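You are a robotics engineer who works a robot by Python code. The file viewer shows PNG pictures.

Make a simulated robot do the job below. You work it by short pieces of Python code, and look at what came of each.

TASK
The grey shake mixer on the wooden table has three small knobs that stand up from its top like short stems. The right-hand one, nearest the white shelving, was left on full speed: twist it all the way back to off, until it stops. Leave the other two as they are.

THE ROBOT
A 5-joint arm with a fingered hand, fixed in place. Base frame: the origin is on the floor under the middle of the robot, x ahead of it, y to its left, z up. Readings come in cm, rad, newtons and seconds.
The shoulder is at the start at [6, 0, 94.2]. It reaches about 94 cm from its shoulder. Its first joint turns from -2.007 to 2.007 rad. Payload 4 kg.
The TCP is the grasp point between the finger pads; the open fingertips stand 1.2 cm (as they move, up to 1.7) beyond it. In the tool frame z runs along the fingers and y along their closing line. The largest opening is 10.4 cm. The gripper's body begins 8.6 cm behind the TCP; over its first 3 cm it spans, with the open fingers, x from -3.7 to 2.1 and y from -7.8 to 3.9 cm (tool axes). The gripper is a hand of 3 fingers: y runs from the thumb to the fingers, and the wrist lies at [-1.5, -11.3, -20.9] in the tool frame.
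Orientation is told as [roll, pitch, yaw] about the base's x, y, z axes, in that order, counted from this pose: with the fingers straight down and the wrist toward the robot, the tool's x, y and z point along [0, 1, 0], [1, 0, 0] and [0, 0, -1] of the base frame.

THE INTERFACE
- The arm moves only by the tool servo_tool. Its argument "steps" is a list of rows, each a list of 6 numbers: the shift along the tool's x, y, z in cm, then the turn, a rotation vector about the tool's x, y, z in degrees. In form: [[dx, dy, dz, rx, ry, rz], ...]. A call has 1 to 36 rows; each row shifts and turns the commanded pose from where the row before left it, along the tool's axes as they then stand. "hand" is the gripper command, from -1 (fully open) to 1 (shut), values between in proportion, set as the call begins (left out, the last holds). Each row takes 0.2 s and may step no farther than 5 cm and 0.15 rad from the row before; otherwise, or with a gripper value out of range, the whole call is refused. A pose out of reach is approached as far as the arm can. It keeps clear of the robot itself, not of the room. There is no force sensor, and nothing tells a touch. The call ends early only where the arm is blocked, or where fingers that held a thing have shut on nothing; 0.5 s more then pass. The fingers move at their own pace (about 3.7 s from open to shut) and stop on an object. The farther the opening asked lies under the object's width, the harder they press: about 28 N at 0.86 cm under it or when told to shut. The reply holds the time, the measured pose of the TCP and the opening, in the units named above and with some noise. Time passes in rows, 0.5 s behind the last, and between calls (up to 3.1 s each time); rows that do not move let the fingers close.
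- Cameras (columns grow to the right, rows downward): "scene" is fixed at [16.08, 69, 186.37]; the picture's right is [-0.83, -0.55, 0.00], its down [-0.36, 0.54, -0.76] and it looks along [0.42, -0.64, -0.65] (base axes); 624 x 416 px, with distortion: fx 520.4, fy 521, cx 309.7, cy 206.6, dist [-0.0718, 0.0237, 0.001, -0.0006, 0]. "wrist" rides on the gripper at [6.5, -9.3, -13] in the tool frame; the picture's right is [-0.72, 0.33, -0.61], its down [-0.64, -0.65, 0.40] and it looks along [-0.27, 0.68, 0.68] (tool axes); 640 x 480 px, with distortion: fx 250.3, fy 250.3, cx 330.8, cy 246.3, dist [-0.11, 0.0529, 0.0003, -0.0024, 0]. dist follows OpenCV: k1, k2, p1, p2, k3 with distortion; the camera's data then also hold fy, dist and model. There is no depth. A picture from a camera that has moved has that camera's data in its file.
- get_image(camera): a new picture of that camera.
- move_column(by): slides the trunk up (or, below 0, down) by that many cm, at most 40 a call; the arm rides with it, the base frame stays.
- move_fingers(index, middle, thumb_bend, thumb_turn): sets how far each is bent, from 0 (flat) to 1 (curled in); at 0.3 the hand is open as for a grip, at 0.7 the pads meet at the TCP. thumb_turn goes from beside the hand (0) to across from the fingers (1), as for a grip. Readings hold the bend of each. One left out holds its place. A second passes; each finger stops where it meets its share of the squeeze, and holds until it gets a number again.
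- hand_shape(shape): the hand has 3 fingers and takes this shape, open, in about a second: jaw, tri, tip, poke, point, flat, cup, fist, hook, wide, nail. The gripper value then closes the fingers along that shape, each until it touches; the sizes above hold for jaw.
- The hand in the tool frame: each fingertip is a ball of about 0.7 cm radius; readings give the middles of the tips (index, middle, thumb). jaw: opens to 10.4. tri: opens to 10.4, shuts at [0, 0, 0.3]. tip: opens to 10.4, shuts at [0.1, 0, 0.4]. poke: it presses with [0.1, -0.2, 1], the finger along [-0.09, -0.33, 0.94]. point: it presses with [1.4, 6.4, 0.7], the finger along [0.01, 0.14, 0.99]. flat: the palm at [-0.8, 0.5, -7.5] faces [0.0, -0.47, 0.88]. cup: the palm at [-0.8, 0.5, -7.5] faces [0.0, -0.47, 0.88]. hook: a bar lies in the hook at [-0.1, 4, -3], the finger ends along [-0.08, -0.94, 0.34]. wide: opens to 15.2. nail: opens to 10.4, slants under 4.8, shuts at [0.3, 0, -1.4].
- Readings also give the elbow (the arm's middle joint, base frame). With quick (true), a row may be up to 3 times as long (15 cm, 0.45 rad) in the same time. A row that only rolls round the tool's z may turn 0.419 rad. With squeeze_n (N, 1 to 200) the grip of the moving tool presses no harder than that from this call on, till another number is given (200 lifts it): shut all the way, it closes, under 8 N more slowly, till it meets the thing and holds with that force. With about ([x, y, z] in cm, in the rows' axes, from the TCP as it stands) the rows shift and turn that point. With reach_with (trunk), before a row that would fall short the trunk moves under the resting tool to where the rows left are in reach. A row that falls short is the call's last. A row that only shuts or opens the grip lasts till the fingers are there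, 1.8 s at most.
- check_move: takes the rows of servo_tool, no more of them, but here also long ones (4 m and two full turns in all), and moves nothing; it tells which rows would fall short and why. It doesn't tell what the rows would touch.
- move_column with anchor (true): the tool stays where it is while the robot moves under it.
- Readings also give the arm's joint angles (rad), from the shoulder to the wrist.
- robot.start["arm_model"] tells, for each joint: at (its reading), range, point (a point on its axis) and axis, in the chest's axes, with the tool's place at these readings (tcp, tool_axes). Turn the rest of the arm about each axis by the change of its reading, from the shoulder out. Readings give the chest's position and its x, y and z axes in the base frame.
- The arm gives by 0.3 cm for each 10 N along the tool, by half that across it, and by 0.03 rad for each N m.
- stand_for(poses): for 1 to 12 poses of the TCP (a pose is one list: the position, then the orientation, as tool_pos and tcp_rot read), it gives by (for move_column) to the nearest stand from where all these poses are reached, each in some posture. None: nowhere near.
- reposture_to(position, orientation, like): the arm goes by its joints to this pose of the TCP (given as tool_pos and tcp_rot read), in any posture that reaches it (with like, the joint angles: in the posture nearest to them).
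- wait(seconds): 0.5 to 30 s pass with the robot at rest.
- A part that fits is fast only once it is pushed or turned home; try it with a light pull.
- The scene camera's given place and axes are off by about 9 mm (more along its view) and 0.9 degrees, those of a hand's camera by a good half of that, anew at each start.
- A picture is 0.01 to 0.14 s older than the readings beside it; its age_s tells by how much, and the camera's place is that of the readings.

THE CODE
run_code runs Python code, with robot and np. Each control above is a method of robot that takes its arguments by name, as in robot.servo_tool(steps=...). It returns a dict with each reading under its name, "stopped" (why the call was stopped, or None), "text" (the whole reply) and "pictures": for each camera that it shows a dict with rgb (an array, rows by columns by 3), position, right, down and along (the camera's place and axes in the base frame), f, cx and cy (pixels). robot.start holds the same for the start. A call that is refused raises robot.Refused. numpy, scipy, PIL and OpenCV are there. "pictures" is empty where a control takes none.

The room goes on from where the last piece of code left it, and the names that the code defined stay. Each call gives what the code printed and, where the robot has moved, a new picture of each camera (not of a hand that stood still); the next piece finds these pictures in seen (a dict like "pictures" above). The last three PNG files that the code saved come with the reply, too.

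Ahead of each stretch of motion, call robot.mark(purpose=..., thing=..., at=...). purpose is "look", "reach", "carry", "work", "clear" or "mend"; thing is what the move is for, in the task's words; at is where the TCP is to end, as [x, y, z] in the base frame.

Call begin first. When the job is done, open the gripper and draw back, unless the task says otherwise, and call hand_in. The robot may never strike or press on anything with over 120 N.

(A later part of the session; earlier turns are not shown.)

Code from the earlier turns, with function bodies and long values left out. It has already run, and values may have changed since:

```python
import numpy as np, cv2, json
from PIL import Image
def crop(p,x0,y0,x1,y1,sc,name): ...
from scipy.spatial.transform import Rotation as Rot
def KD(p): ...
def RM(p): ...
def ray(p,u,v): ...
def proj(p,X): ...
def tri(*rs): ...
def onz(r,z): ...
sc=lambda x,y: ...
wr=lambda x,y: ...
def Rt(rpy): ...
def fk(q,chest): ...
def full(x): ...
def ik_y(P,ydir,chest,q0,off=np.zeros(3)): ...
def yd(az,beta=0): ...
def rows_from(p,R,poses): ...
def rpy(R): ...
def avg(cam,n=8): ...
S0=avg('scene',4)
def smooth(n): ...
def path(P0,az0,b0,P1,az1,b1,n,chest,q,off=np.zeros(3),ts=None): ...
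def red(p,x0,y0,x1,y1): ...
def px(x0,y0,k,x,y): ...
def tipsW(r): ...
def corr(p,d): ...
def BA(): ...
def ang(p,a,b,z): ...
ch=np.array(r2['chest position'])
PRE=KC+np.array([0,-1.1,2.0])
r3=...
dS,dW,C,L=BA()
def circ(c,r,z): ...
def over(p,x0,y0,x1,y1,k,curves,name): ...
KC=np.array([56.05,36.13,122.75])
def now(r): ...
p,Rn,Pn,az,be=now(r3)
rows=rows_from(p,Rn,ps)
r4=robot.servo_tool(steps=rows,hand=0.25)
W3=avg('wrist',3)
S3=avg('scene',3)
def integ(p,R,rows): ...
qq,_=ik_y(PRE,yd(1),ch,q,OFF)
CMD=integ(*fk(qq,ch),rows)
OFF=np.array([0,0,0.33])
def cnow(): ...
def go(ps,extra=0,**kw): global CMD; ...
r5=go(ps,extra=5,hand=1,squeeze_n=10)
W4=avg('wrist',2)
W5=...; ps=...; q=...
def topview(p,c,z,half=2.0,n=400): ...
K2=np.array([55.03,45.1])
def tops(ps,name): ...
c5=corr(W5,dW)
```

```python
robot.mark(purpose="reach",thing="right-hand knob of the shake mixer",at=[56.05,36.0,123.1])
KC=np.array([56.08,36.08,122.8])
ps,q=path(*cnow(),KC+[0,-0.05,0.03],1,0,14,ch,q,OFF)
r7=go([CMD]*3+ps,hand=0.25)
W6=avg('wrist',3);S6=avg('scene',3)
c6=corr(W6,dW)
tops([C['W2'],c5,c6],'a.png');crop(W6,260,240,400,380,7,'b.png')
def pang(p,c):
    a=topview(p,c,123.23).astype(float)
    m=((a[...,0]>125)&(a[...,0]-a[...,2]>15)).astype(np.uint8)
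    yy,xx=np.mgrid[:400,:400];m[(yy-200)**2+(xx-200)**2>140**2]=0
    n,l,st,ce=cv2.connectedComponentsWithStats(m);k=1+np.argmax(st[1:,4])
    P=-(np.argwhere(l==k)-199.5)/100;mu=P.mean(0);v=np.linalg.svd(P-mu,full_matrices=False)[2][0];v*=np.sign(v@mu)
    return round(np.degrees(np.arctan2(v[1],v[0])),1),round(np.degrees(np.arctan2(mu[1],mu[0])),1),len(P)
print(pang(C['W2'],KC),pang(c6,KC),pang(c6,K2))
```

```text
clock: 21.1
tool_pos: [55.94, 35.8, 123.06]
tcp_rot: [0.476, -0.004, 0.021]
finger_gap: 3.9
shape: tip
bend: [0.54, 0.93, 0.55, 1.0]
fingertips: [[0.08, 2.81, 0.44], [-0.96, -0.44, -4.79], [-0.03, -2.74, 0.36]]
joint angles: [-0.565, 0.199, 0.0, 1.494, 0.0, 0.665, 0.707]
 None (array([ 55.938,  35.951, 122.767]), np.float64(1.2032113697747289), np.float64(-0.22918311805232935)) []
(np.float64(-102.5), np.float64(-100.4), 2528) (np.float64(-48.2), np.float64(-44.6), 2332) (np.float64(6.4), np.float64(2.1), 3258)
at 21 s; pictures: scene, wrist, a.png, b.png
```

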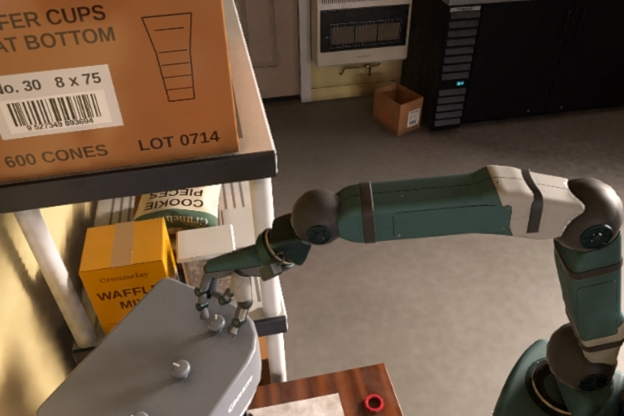

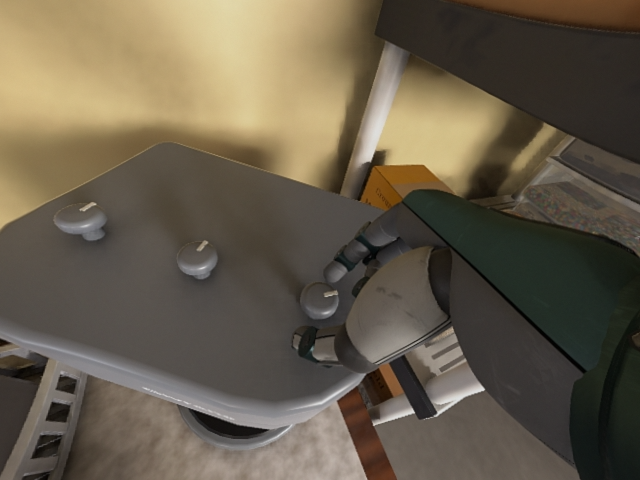

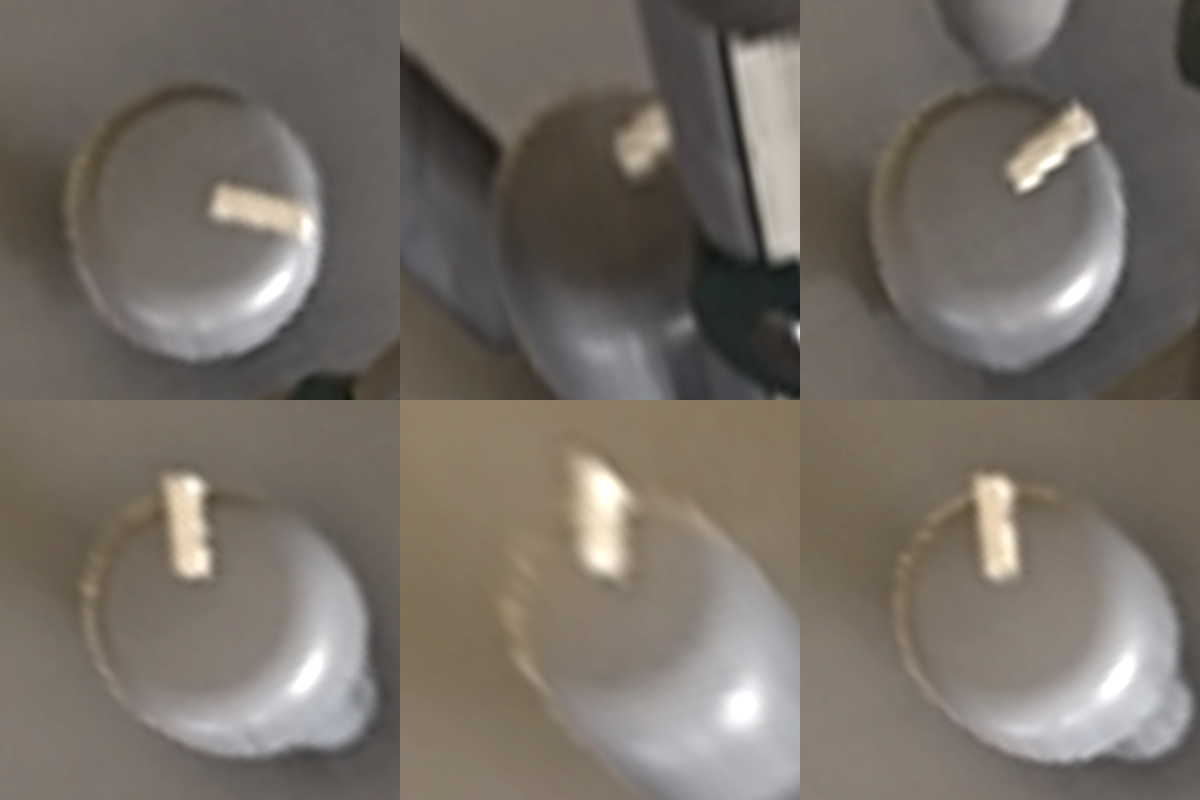

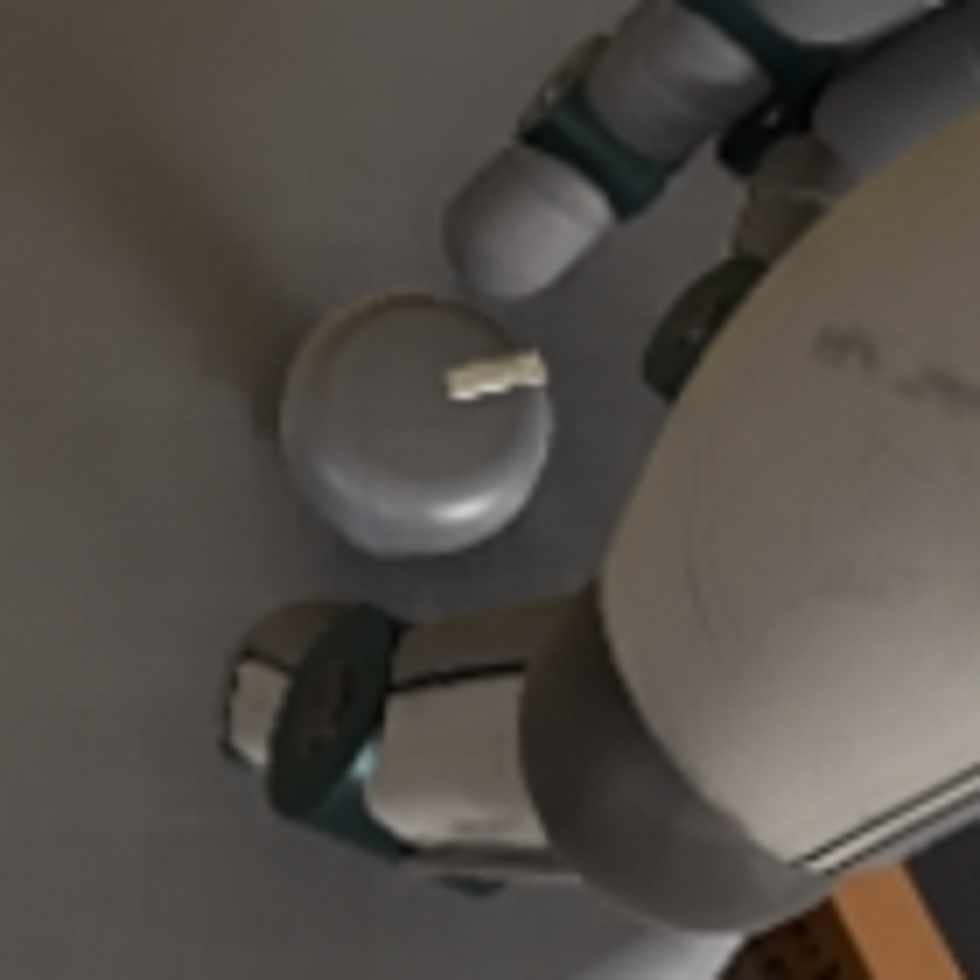

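```python
robot.mark(purpose="work",thing="right-hand knob of the shake mixer",at=[55.9,36.15,123.05])
KC=np.array([56.1,36.1,122.77])
ps,q=path(*cnow(),KC,1,0,1,ch,q,OFF)
r8=go(ps,extra=5,hand=1,squeeze_n=12)
if 2.0<r8['finger_gap']<2.9 and np.linalg.norm(now(r8)[2]-KC)<0.3:
    ps,q=path(*cnow(),KC,72,0,19,ch,q,OFF)
    r9=go(ps)
    W7=avg('wrist',3);S7=avg('scene',3);c7=corr(W7,dW)
    crop(W7,260,240,400,380,7,'b.png');crop(S7,175,275,265,355,12,'c.png');tops([c5,c6,c7],'a.png')
```

```text
clock: 22.8
tool_pos: [56.24, 35.9, 123.03]
tcp_rot: [0.476, -0.004, 0.019]
finger_gap: 1.86
shape: tip
bend: [0.61, 0.97, 0.62, 1.0]
fingertips: [[0.16, 1.71, 0.39], [-0.85, -0.35, -5.23], [0.11, -1.77, 0.34]]
joint angles: [-0.565, 0.202, 0.0, 1.492, 0.0, 0.663, 0.707]
 None (array([ 56.238,  36.051, 122.737]), np.float64(1.0886198107485643), np.float64(-0.2291831180523293)) []
at 23 s; pictures: scene, wrist
```

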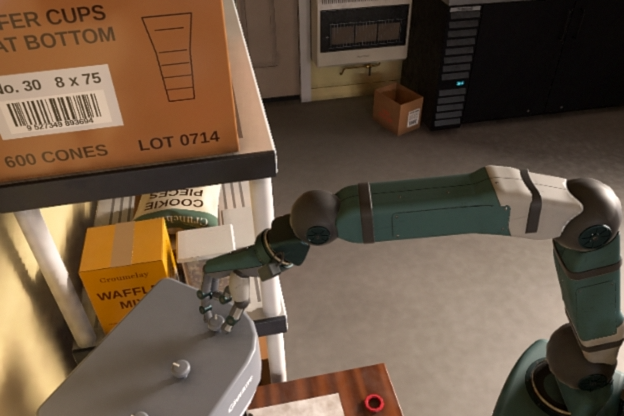

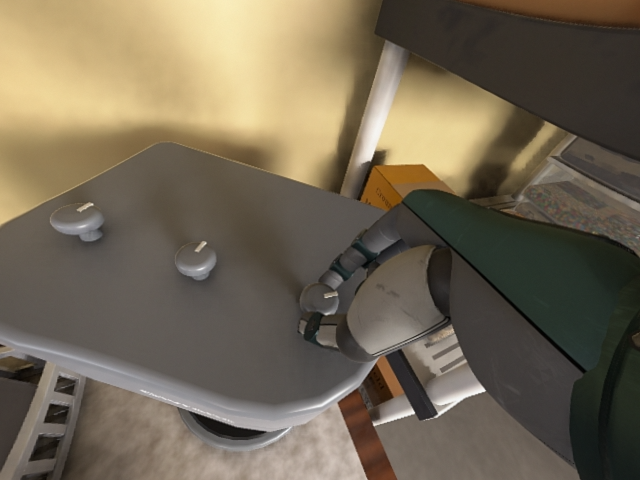

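```python
W7=avg('wrist',3);S7=avg('scene',3);c7=corr(W7,dW)
crop(W7,260,240,400,380,7,'b.png');crop(S7,175,275,265,355,12,'c.png');tops([corr(W4,dW),c6,c7],'a.png')
def shift(A,B,x0,y0,x1,y1):
    a=cv2.cvtColor(A['rgb'][y0:y1,x0:x1],cv2.COLOR_RGB2GRAY).astype(np.float32);b=cv2.cvtColor(B['rgb'][y0:y1,x0:x1],cv2.COLOR_RGB2GRAY).astype(np.float32)
    return cv2.findTransformECC(a,b,np.eye(2,3,dtype=np.float32),cv2.MOTION_TRANSLATION)[1][:,2]
print(shift(S0,S7,165,355,197,385),pang(c7,KC))
```

```text
[-0.012  0.14 ] (np.float64(-47.8), np.float64(-26.6), 2187)
at 23 s; pictures: b.png, c.png, a.png
```

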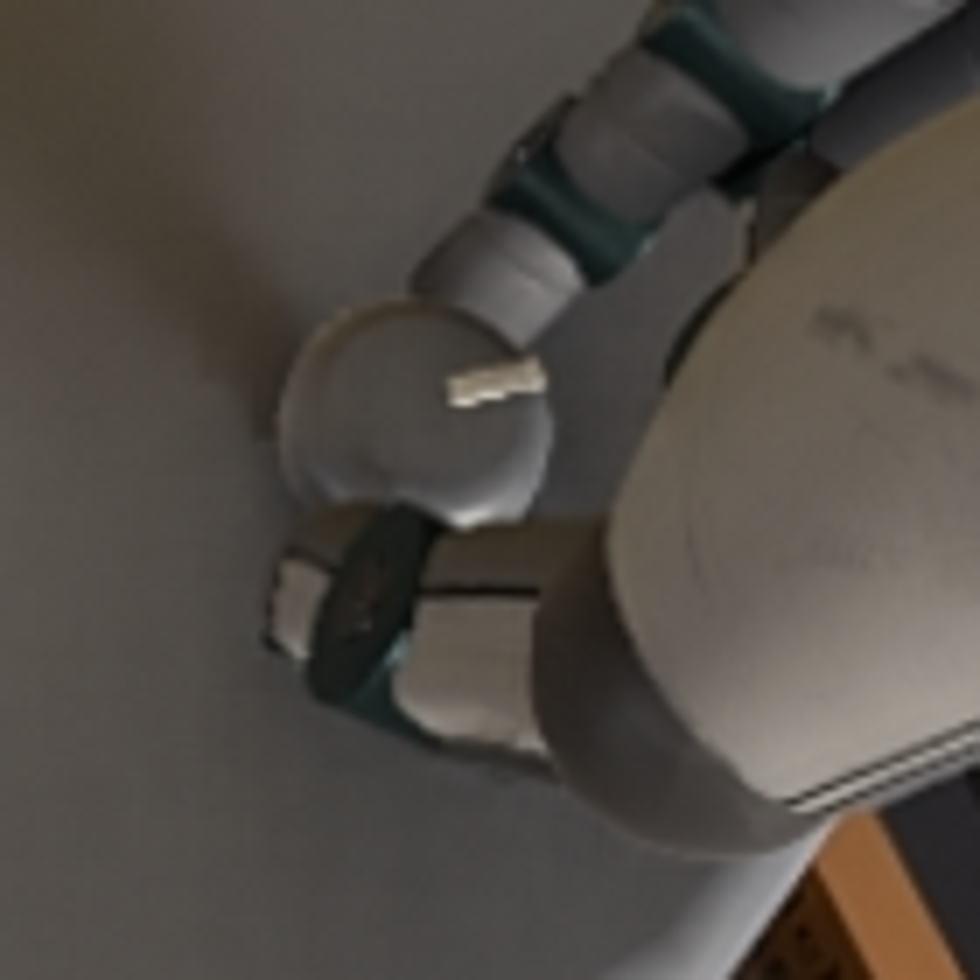

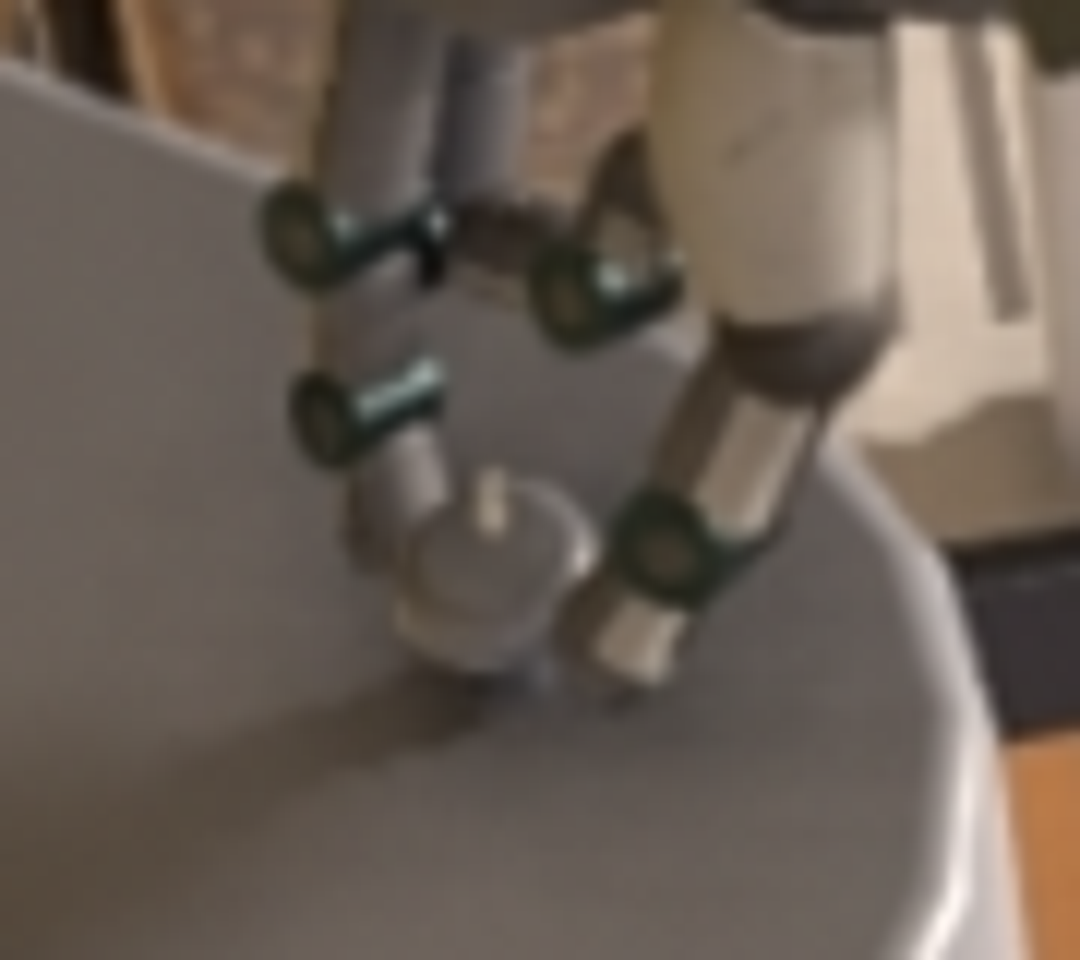

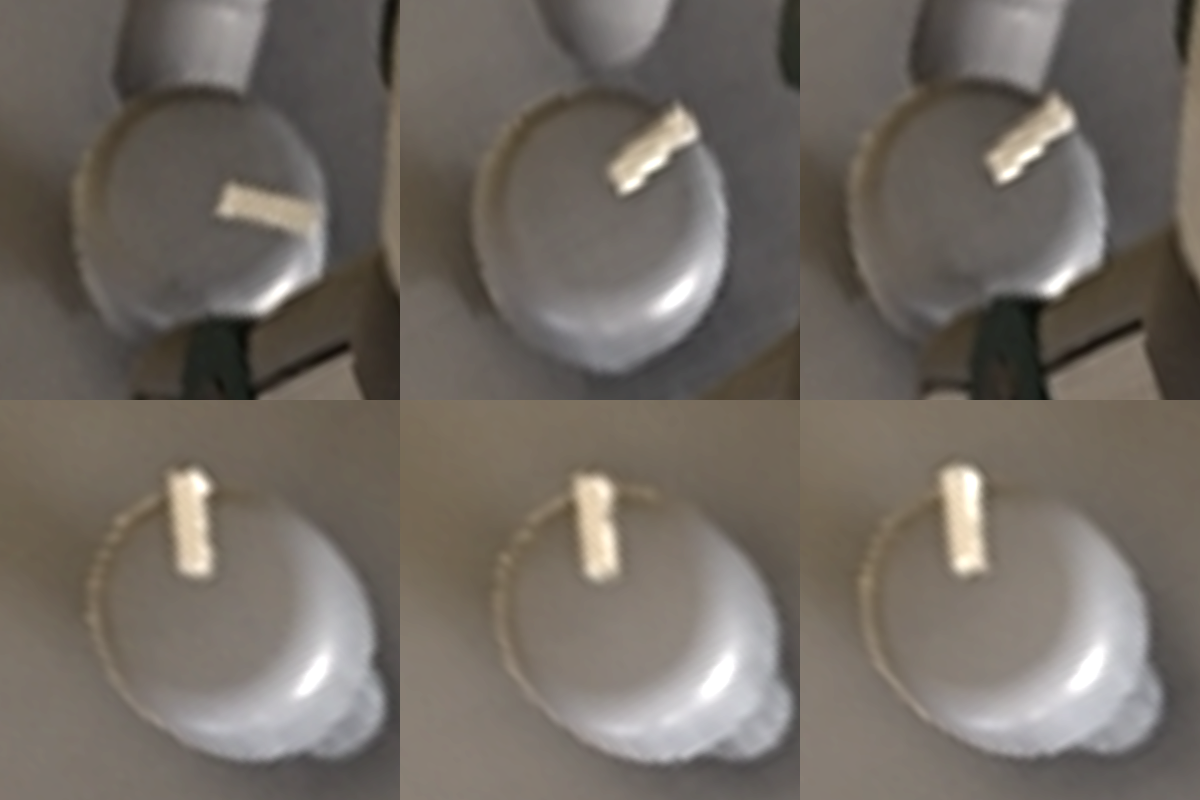

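```python
ps,q=path(*cnow(),KC+[0,0.03,0],72,0,19,ch,q,OFF)
r9=go(ps)
W8=avg('wrist',3);S8=avg('scene',3);c8=corr(W8,dW)
crop(W8,260,240,400,380,7,'b.png');crop(S8,175,275,265,355,12,'c.png');tops([c5,c7,c8],'a.png')
print(shift(S0,S8,165,355,197,385))
```

```text
clock: 27.0
tool_pos: [55.93, 36.16, 123.18]
tcp_rot: [-0.549, -0.003, 1.254]
finger_gap: 1.86
shape: tip
bend: [0.61, 1.0, 0.62, 1.0]
fingertips: [[0.02, 1.67, 0.45], [-0.89, -0.24, -5.78], [0.33, -1.75, 0.26]]
joint angles: [-0.651, 0.223, 0.0, 1.44, 0.0, 0.654, -0.792]
 None (array([ 56.094,  36.107, 122.898]), np.float64(71.84890750940524), np.float64(-0.17188733853925128)) []
[-0.049  0.043]
at 27 s; pictures: scene, wrist, b.png, c.png, a.png
```

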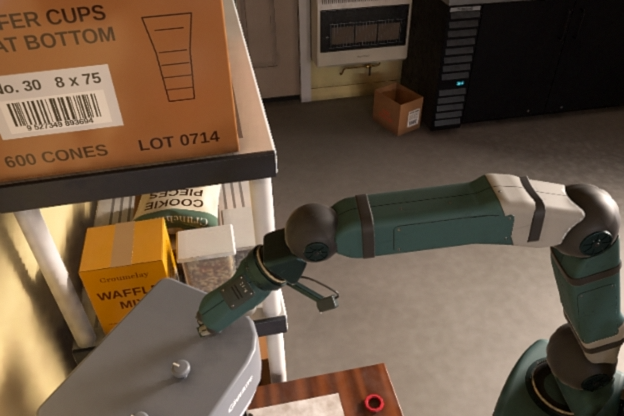

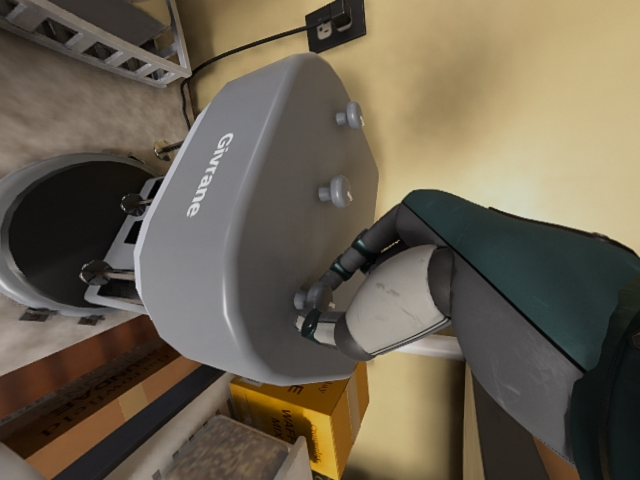

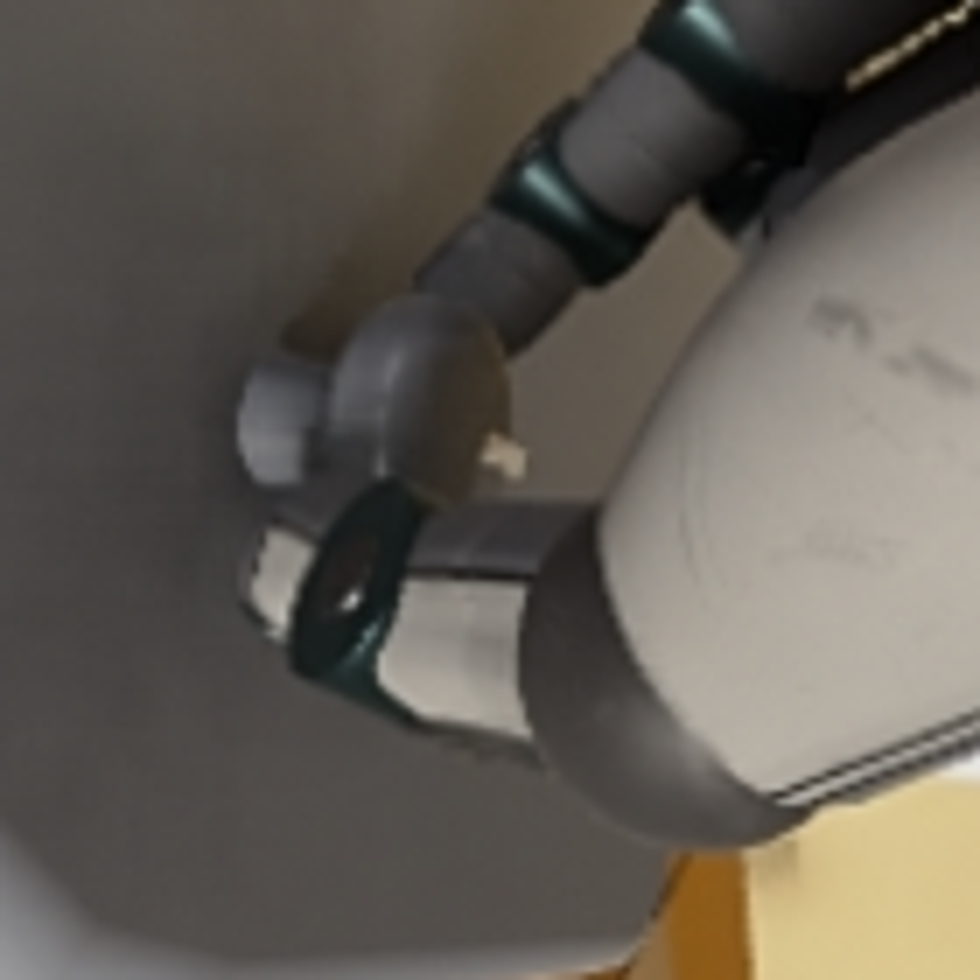

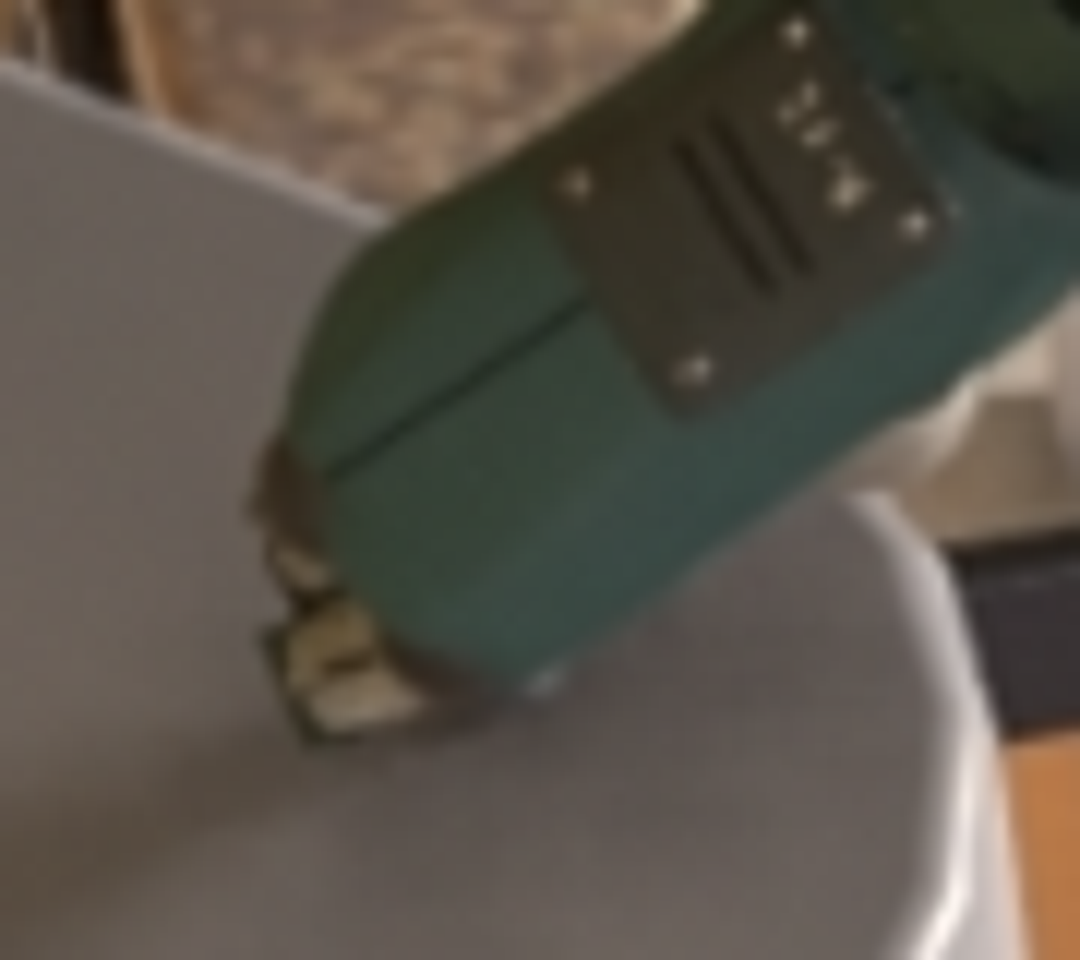

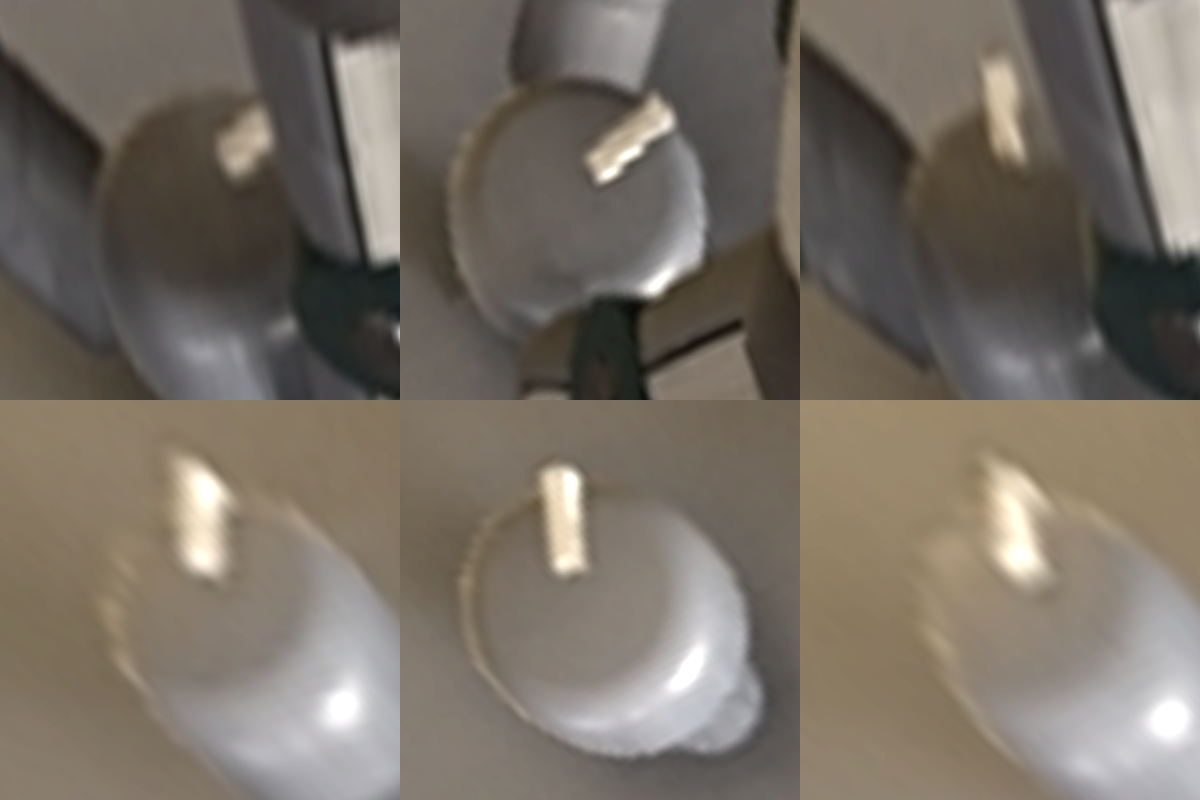

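```python
END=np.array([49.,28.5,131.5])
robot.mark(purpose="clear",thing="right-hand knob of the shake mixer",at=[49,28.5,131.8])
P0,az0,b0=cnow();ctrl=P0+[-1.5,0.4,7.]
ps=[];qq=q
for t in smooth(10):
    P=(1-t)**2*P0+2*t*(1-t)*ctrl+t*t*END
    qq,e=ik_y(P,yd(az0+(40-az0)*t**1.5),ch,qq,OFF);assert e<.02
    ps.append(fk(qq,ch))
c=robot.check_move(steps=rows_from(*CMD,ps));print(c['text'])
if 'every row is in reach' in c['text']:
    r10=go([CMD]*4+ps,hand=-1);q=qq
    W9=avg('wrist',4);S9=avg('scene',4);c9=corr(W9,dW)
    crop(S9,110,270,290,416,6,'b.png');tops([corr(S0,dS),corr(S9,dS),c9],'a.png')
    print(shift(S0,S9,165,355,197,385))
    for p in (corr(S9,dS),c9): print(pang(p,KC),pang(p,K2))
```

```text
every row is in reach
fingertips at the last pose, as now bent (base frame): [[50.3, 29.6, 131.3], [48.9, 28.2, 137.6], [47.5, 27.6, 131.5]]
clock: 32.1
tool_pos: [48.95, 28.56, 131.95]
tcp_rot: [-0.097, -0.001, 0.696]
finger_gap: 9.89
shape: tip
bend: [0.3, 0.93, 0.34, 0.97]
fingertips: [[-0.04, 5.91, 0.21], [-0.77, -0.29, -4.76], [-0.04, -5.96, 0.18]]
joint angles: [-0.567, 0.066, 0.0, 1.319, 0.0, 1.103, -0.162]
 None (array([ 48.971,  28.536, 131.622]), np.float64(39.877862541105294), np.float64(-0.0572957795130821)) []
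[-0.002 -0.022]
(np.float64(5.2), np.float64(5.8), 4857) (np.float64(7.9), np.float64(3.2), 4865)
(np.float64(8.2), np.float64(10.7), 2706) (np.float64(4.1), np.float64(9.8), 4072)
at 32 s; pictures: scene, wrist, b.png, a.png
```

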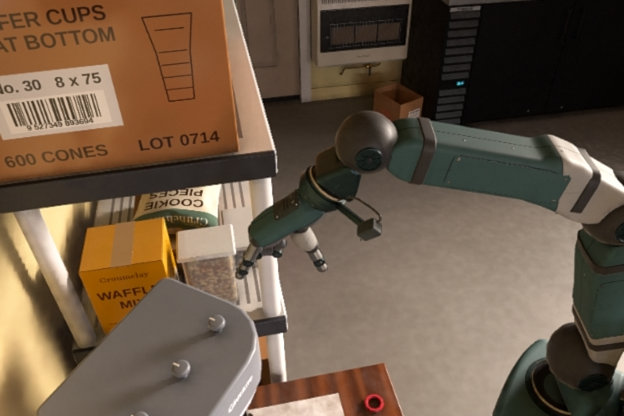

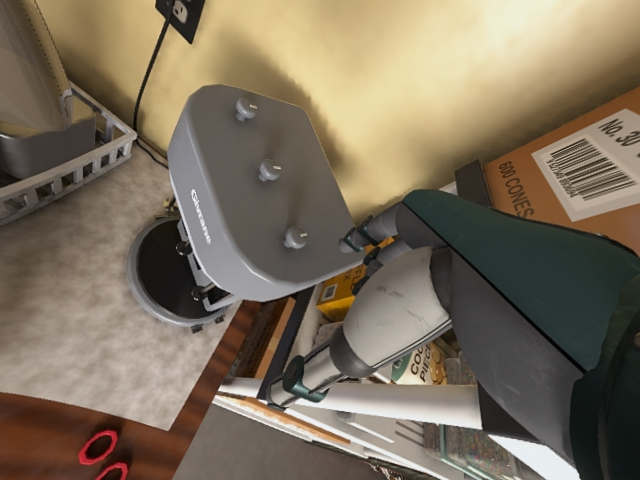

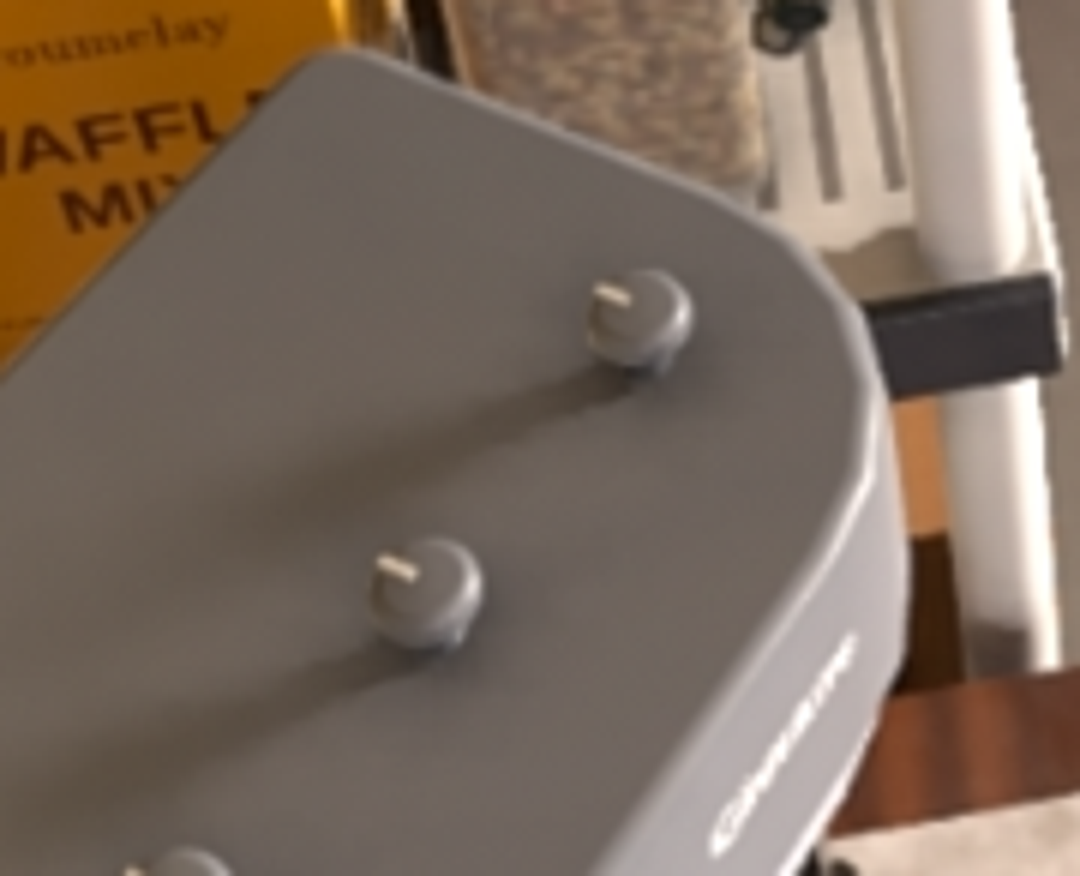

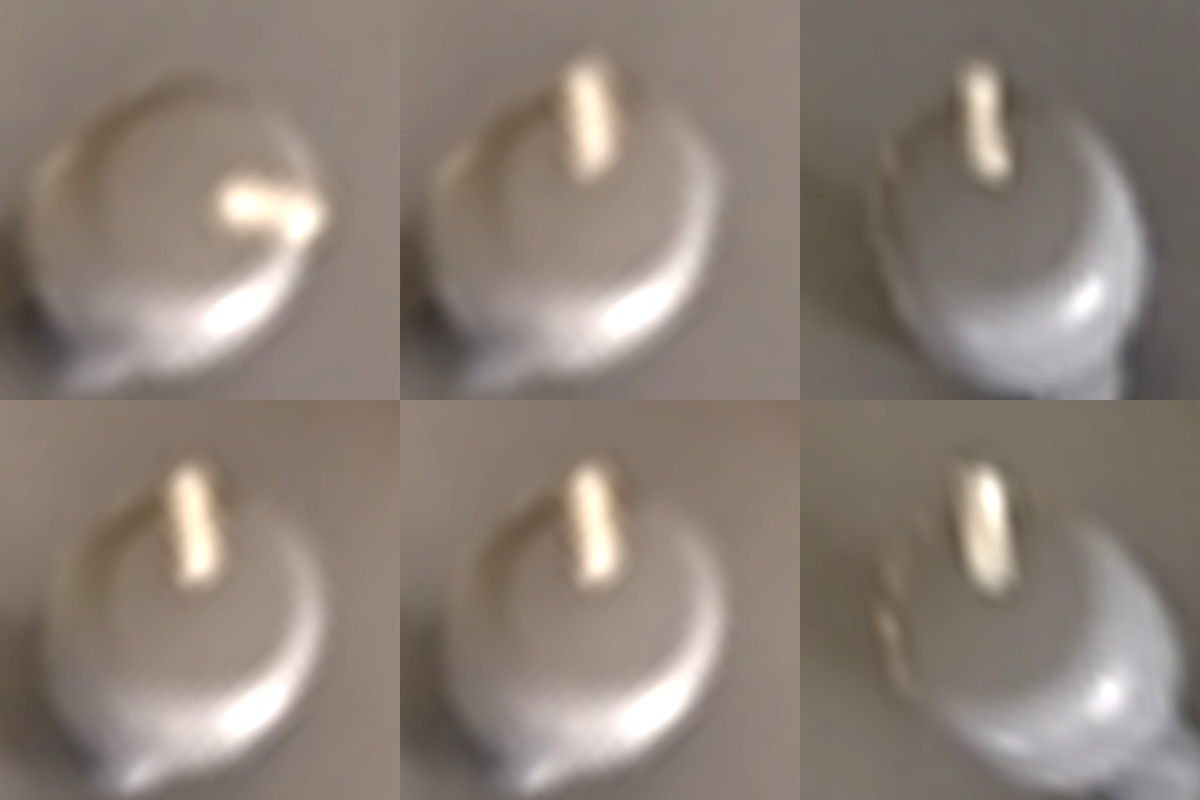

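Request:
hand_in()

```text
Handed in.
```

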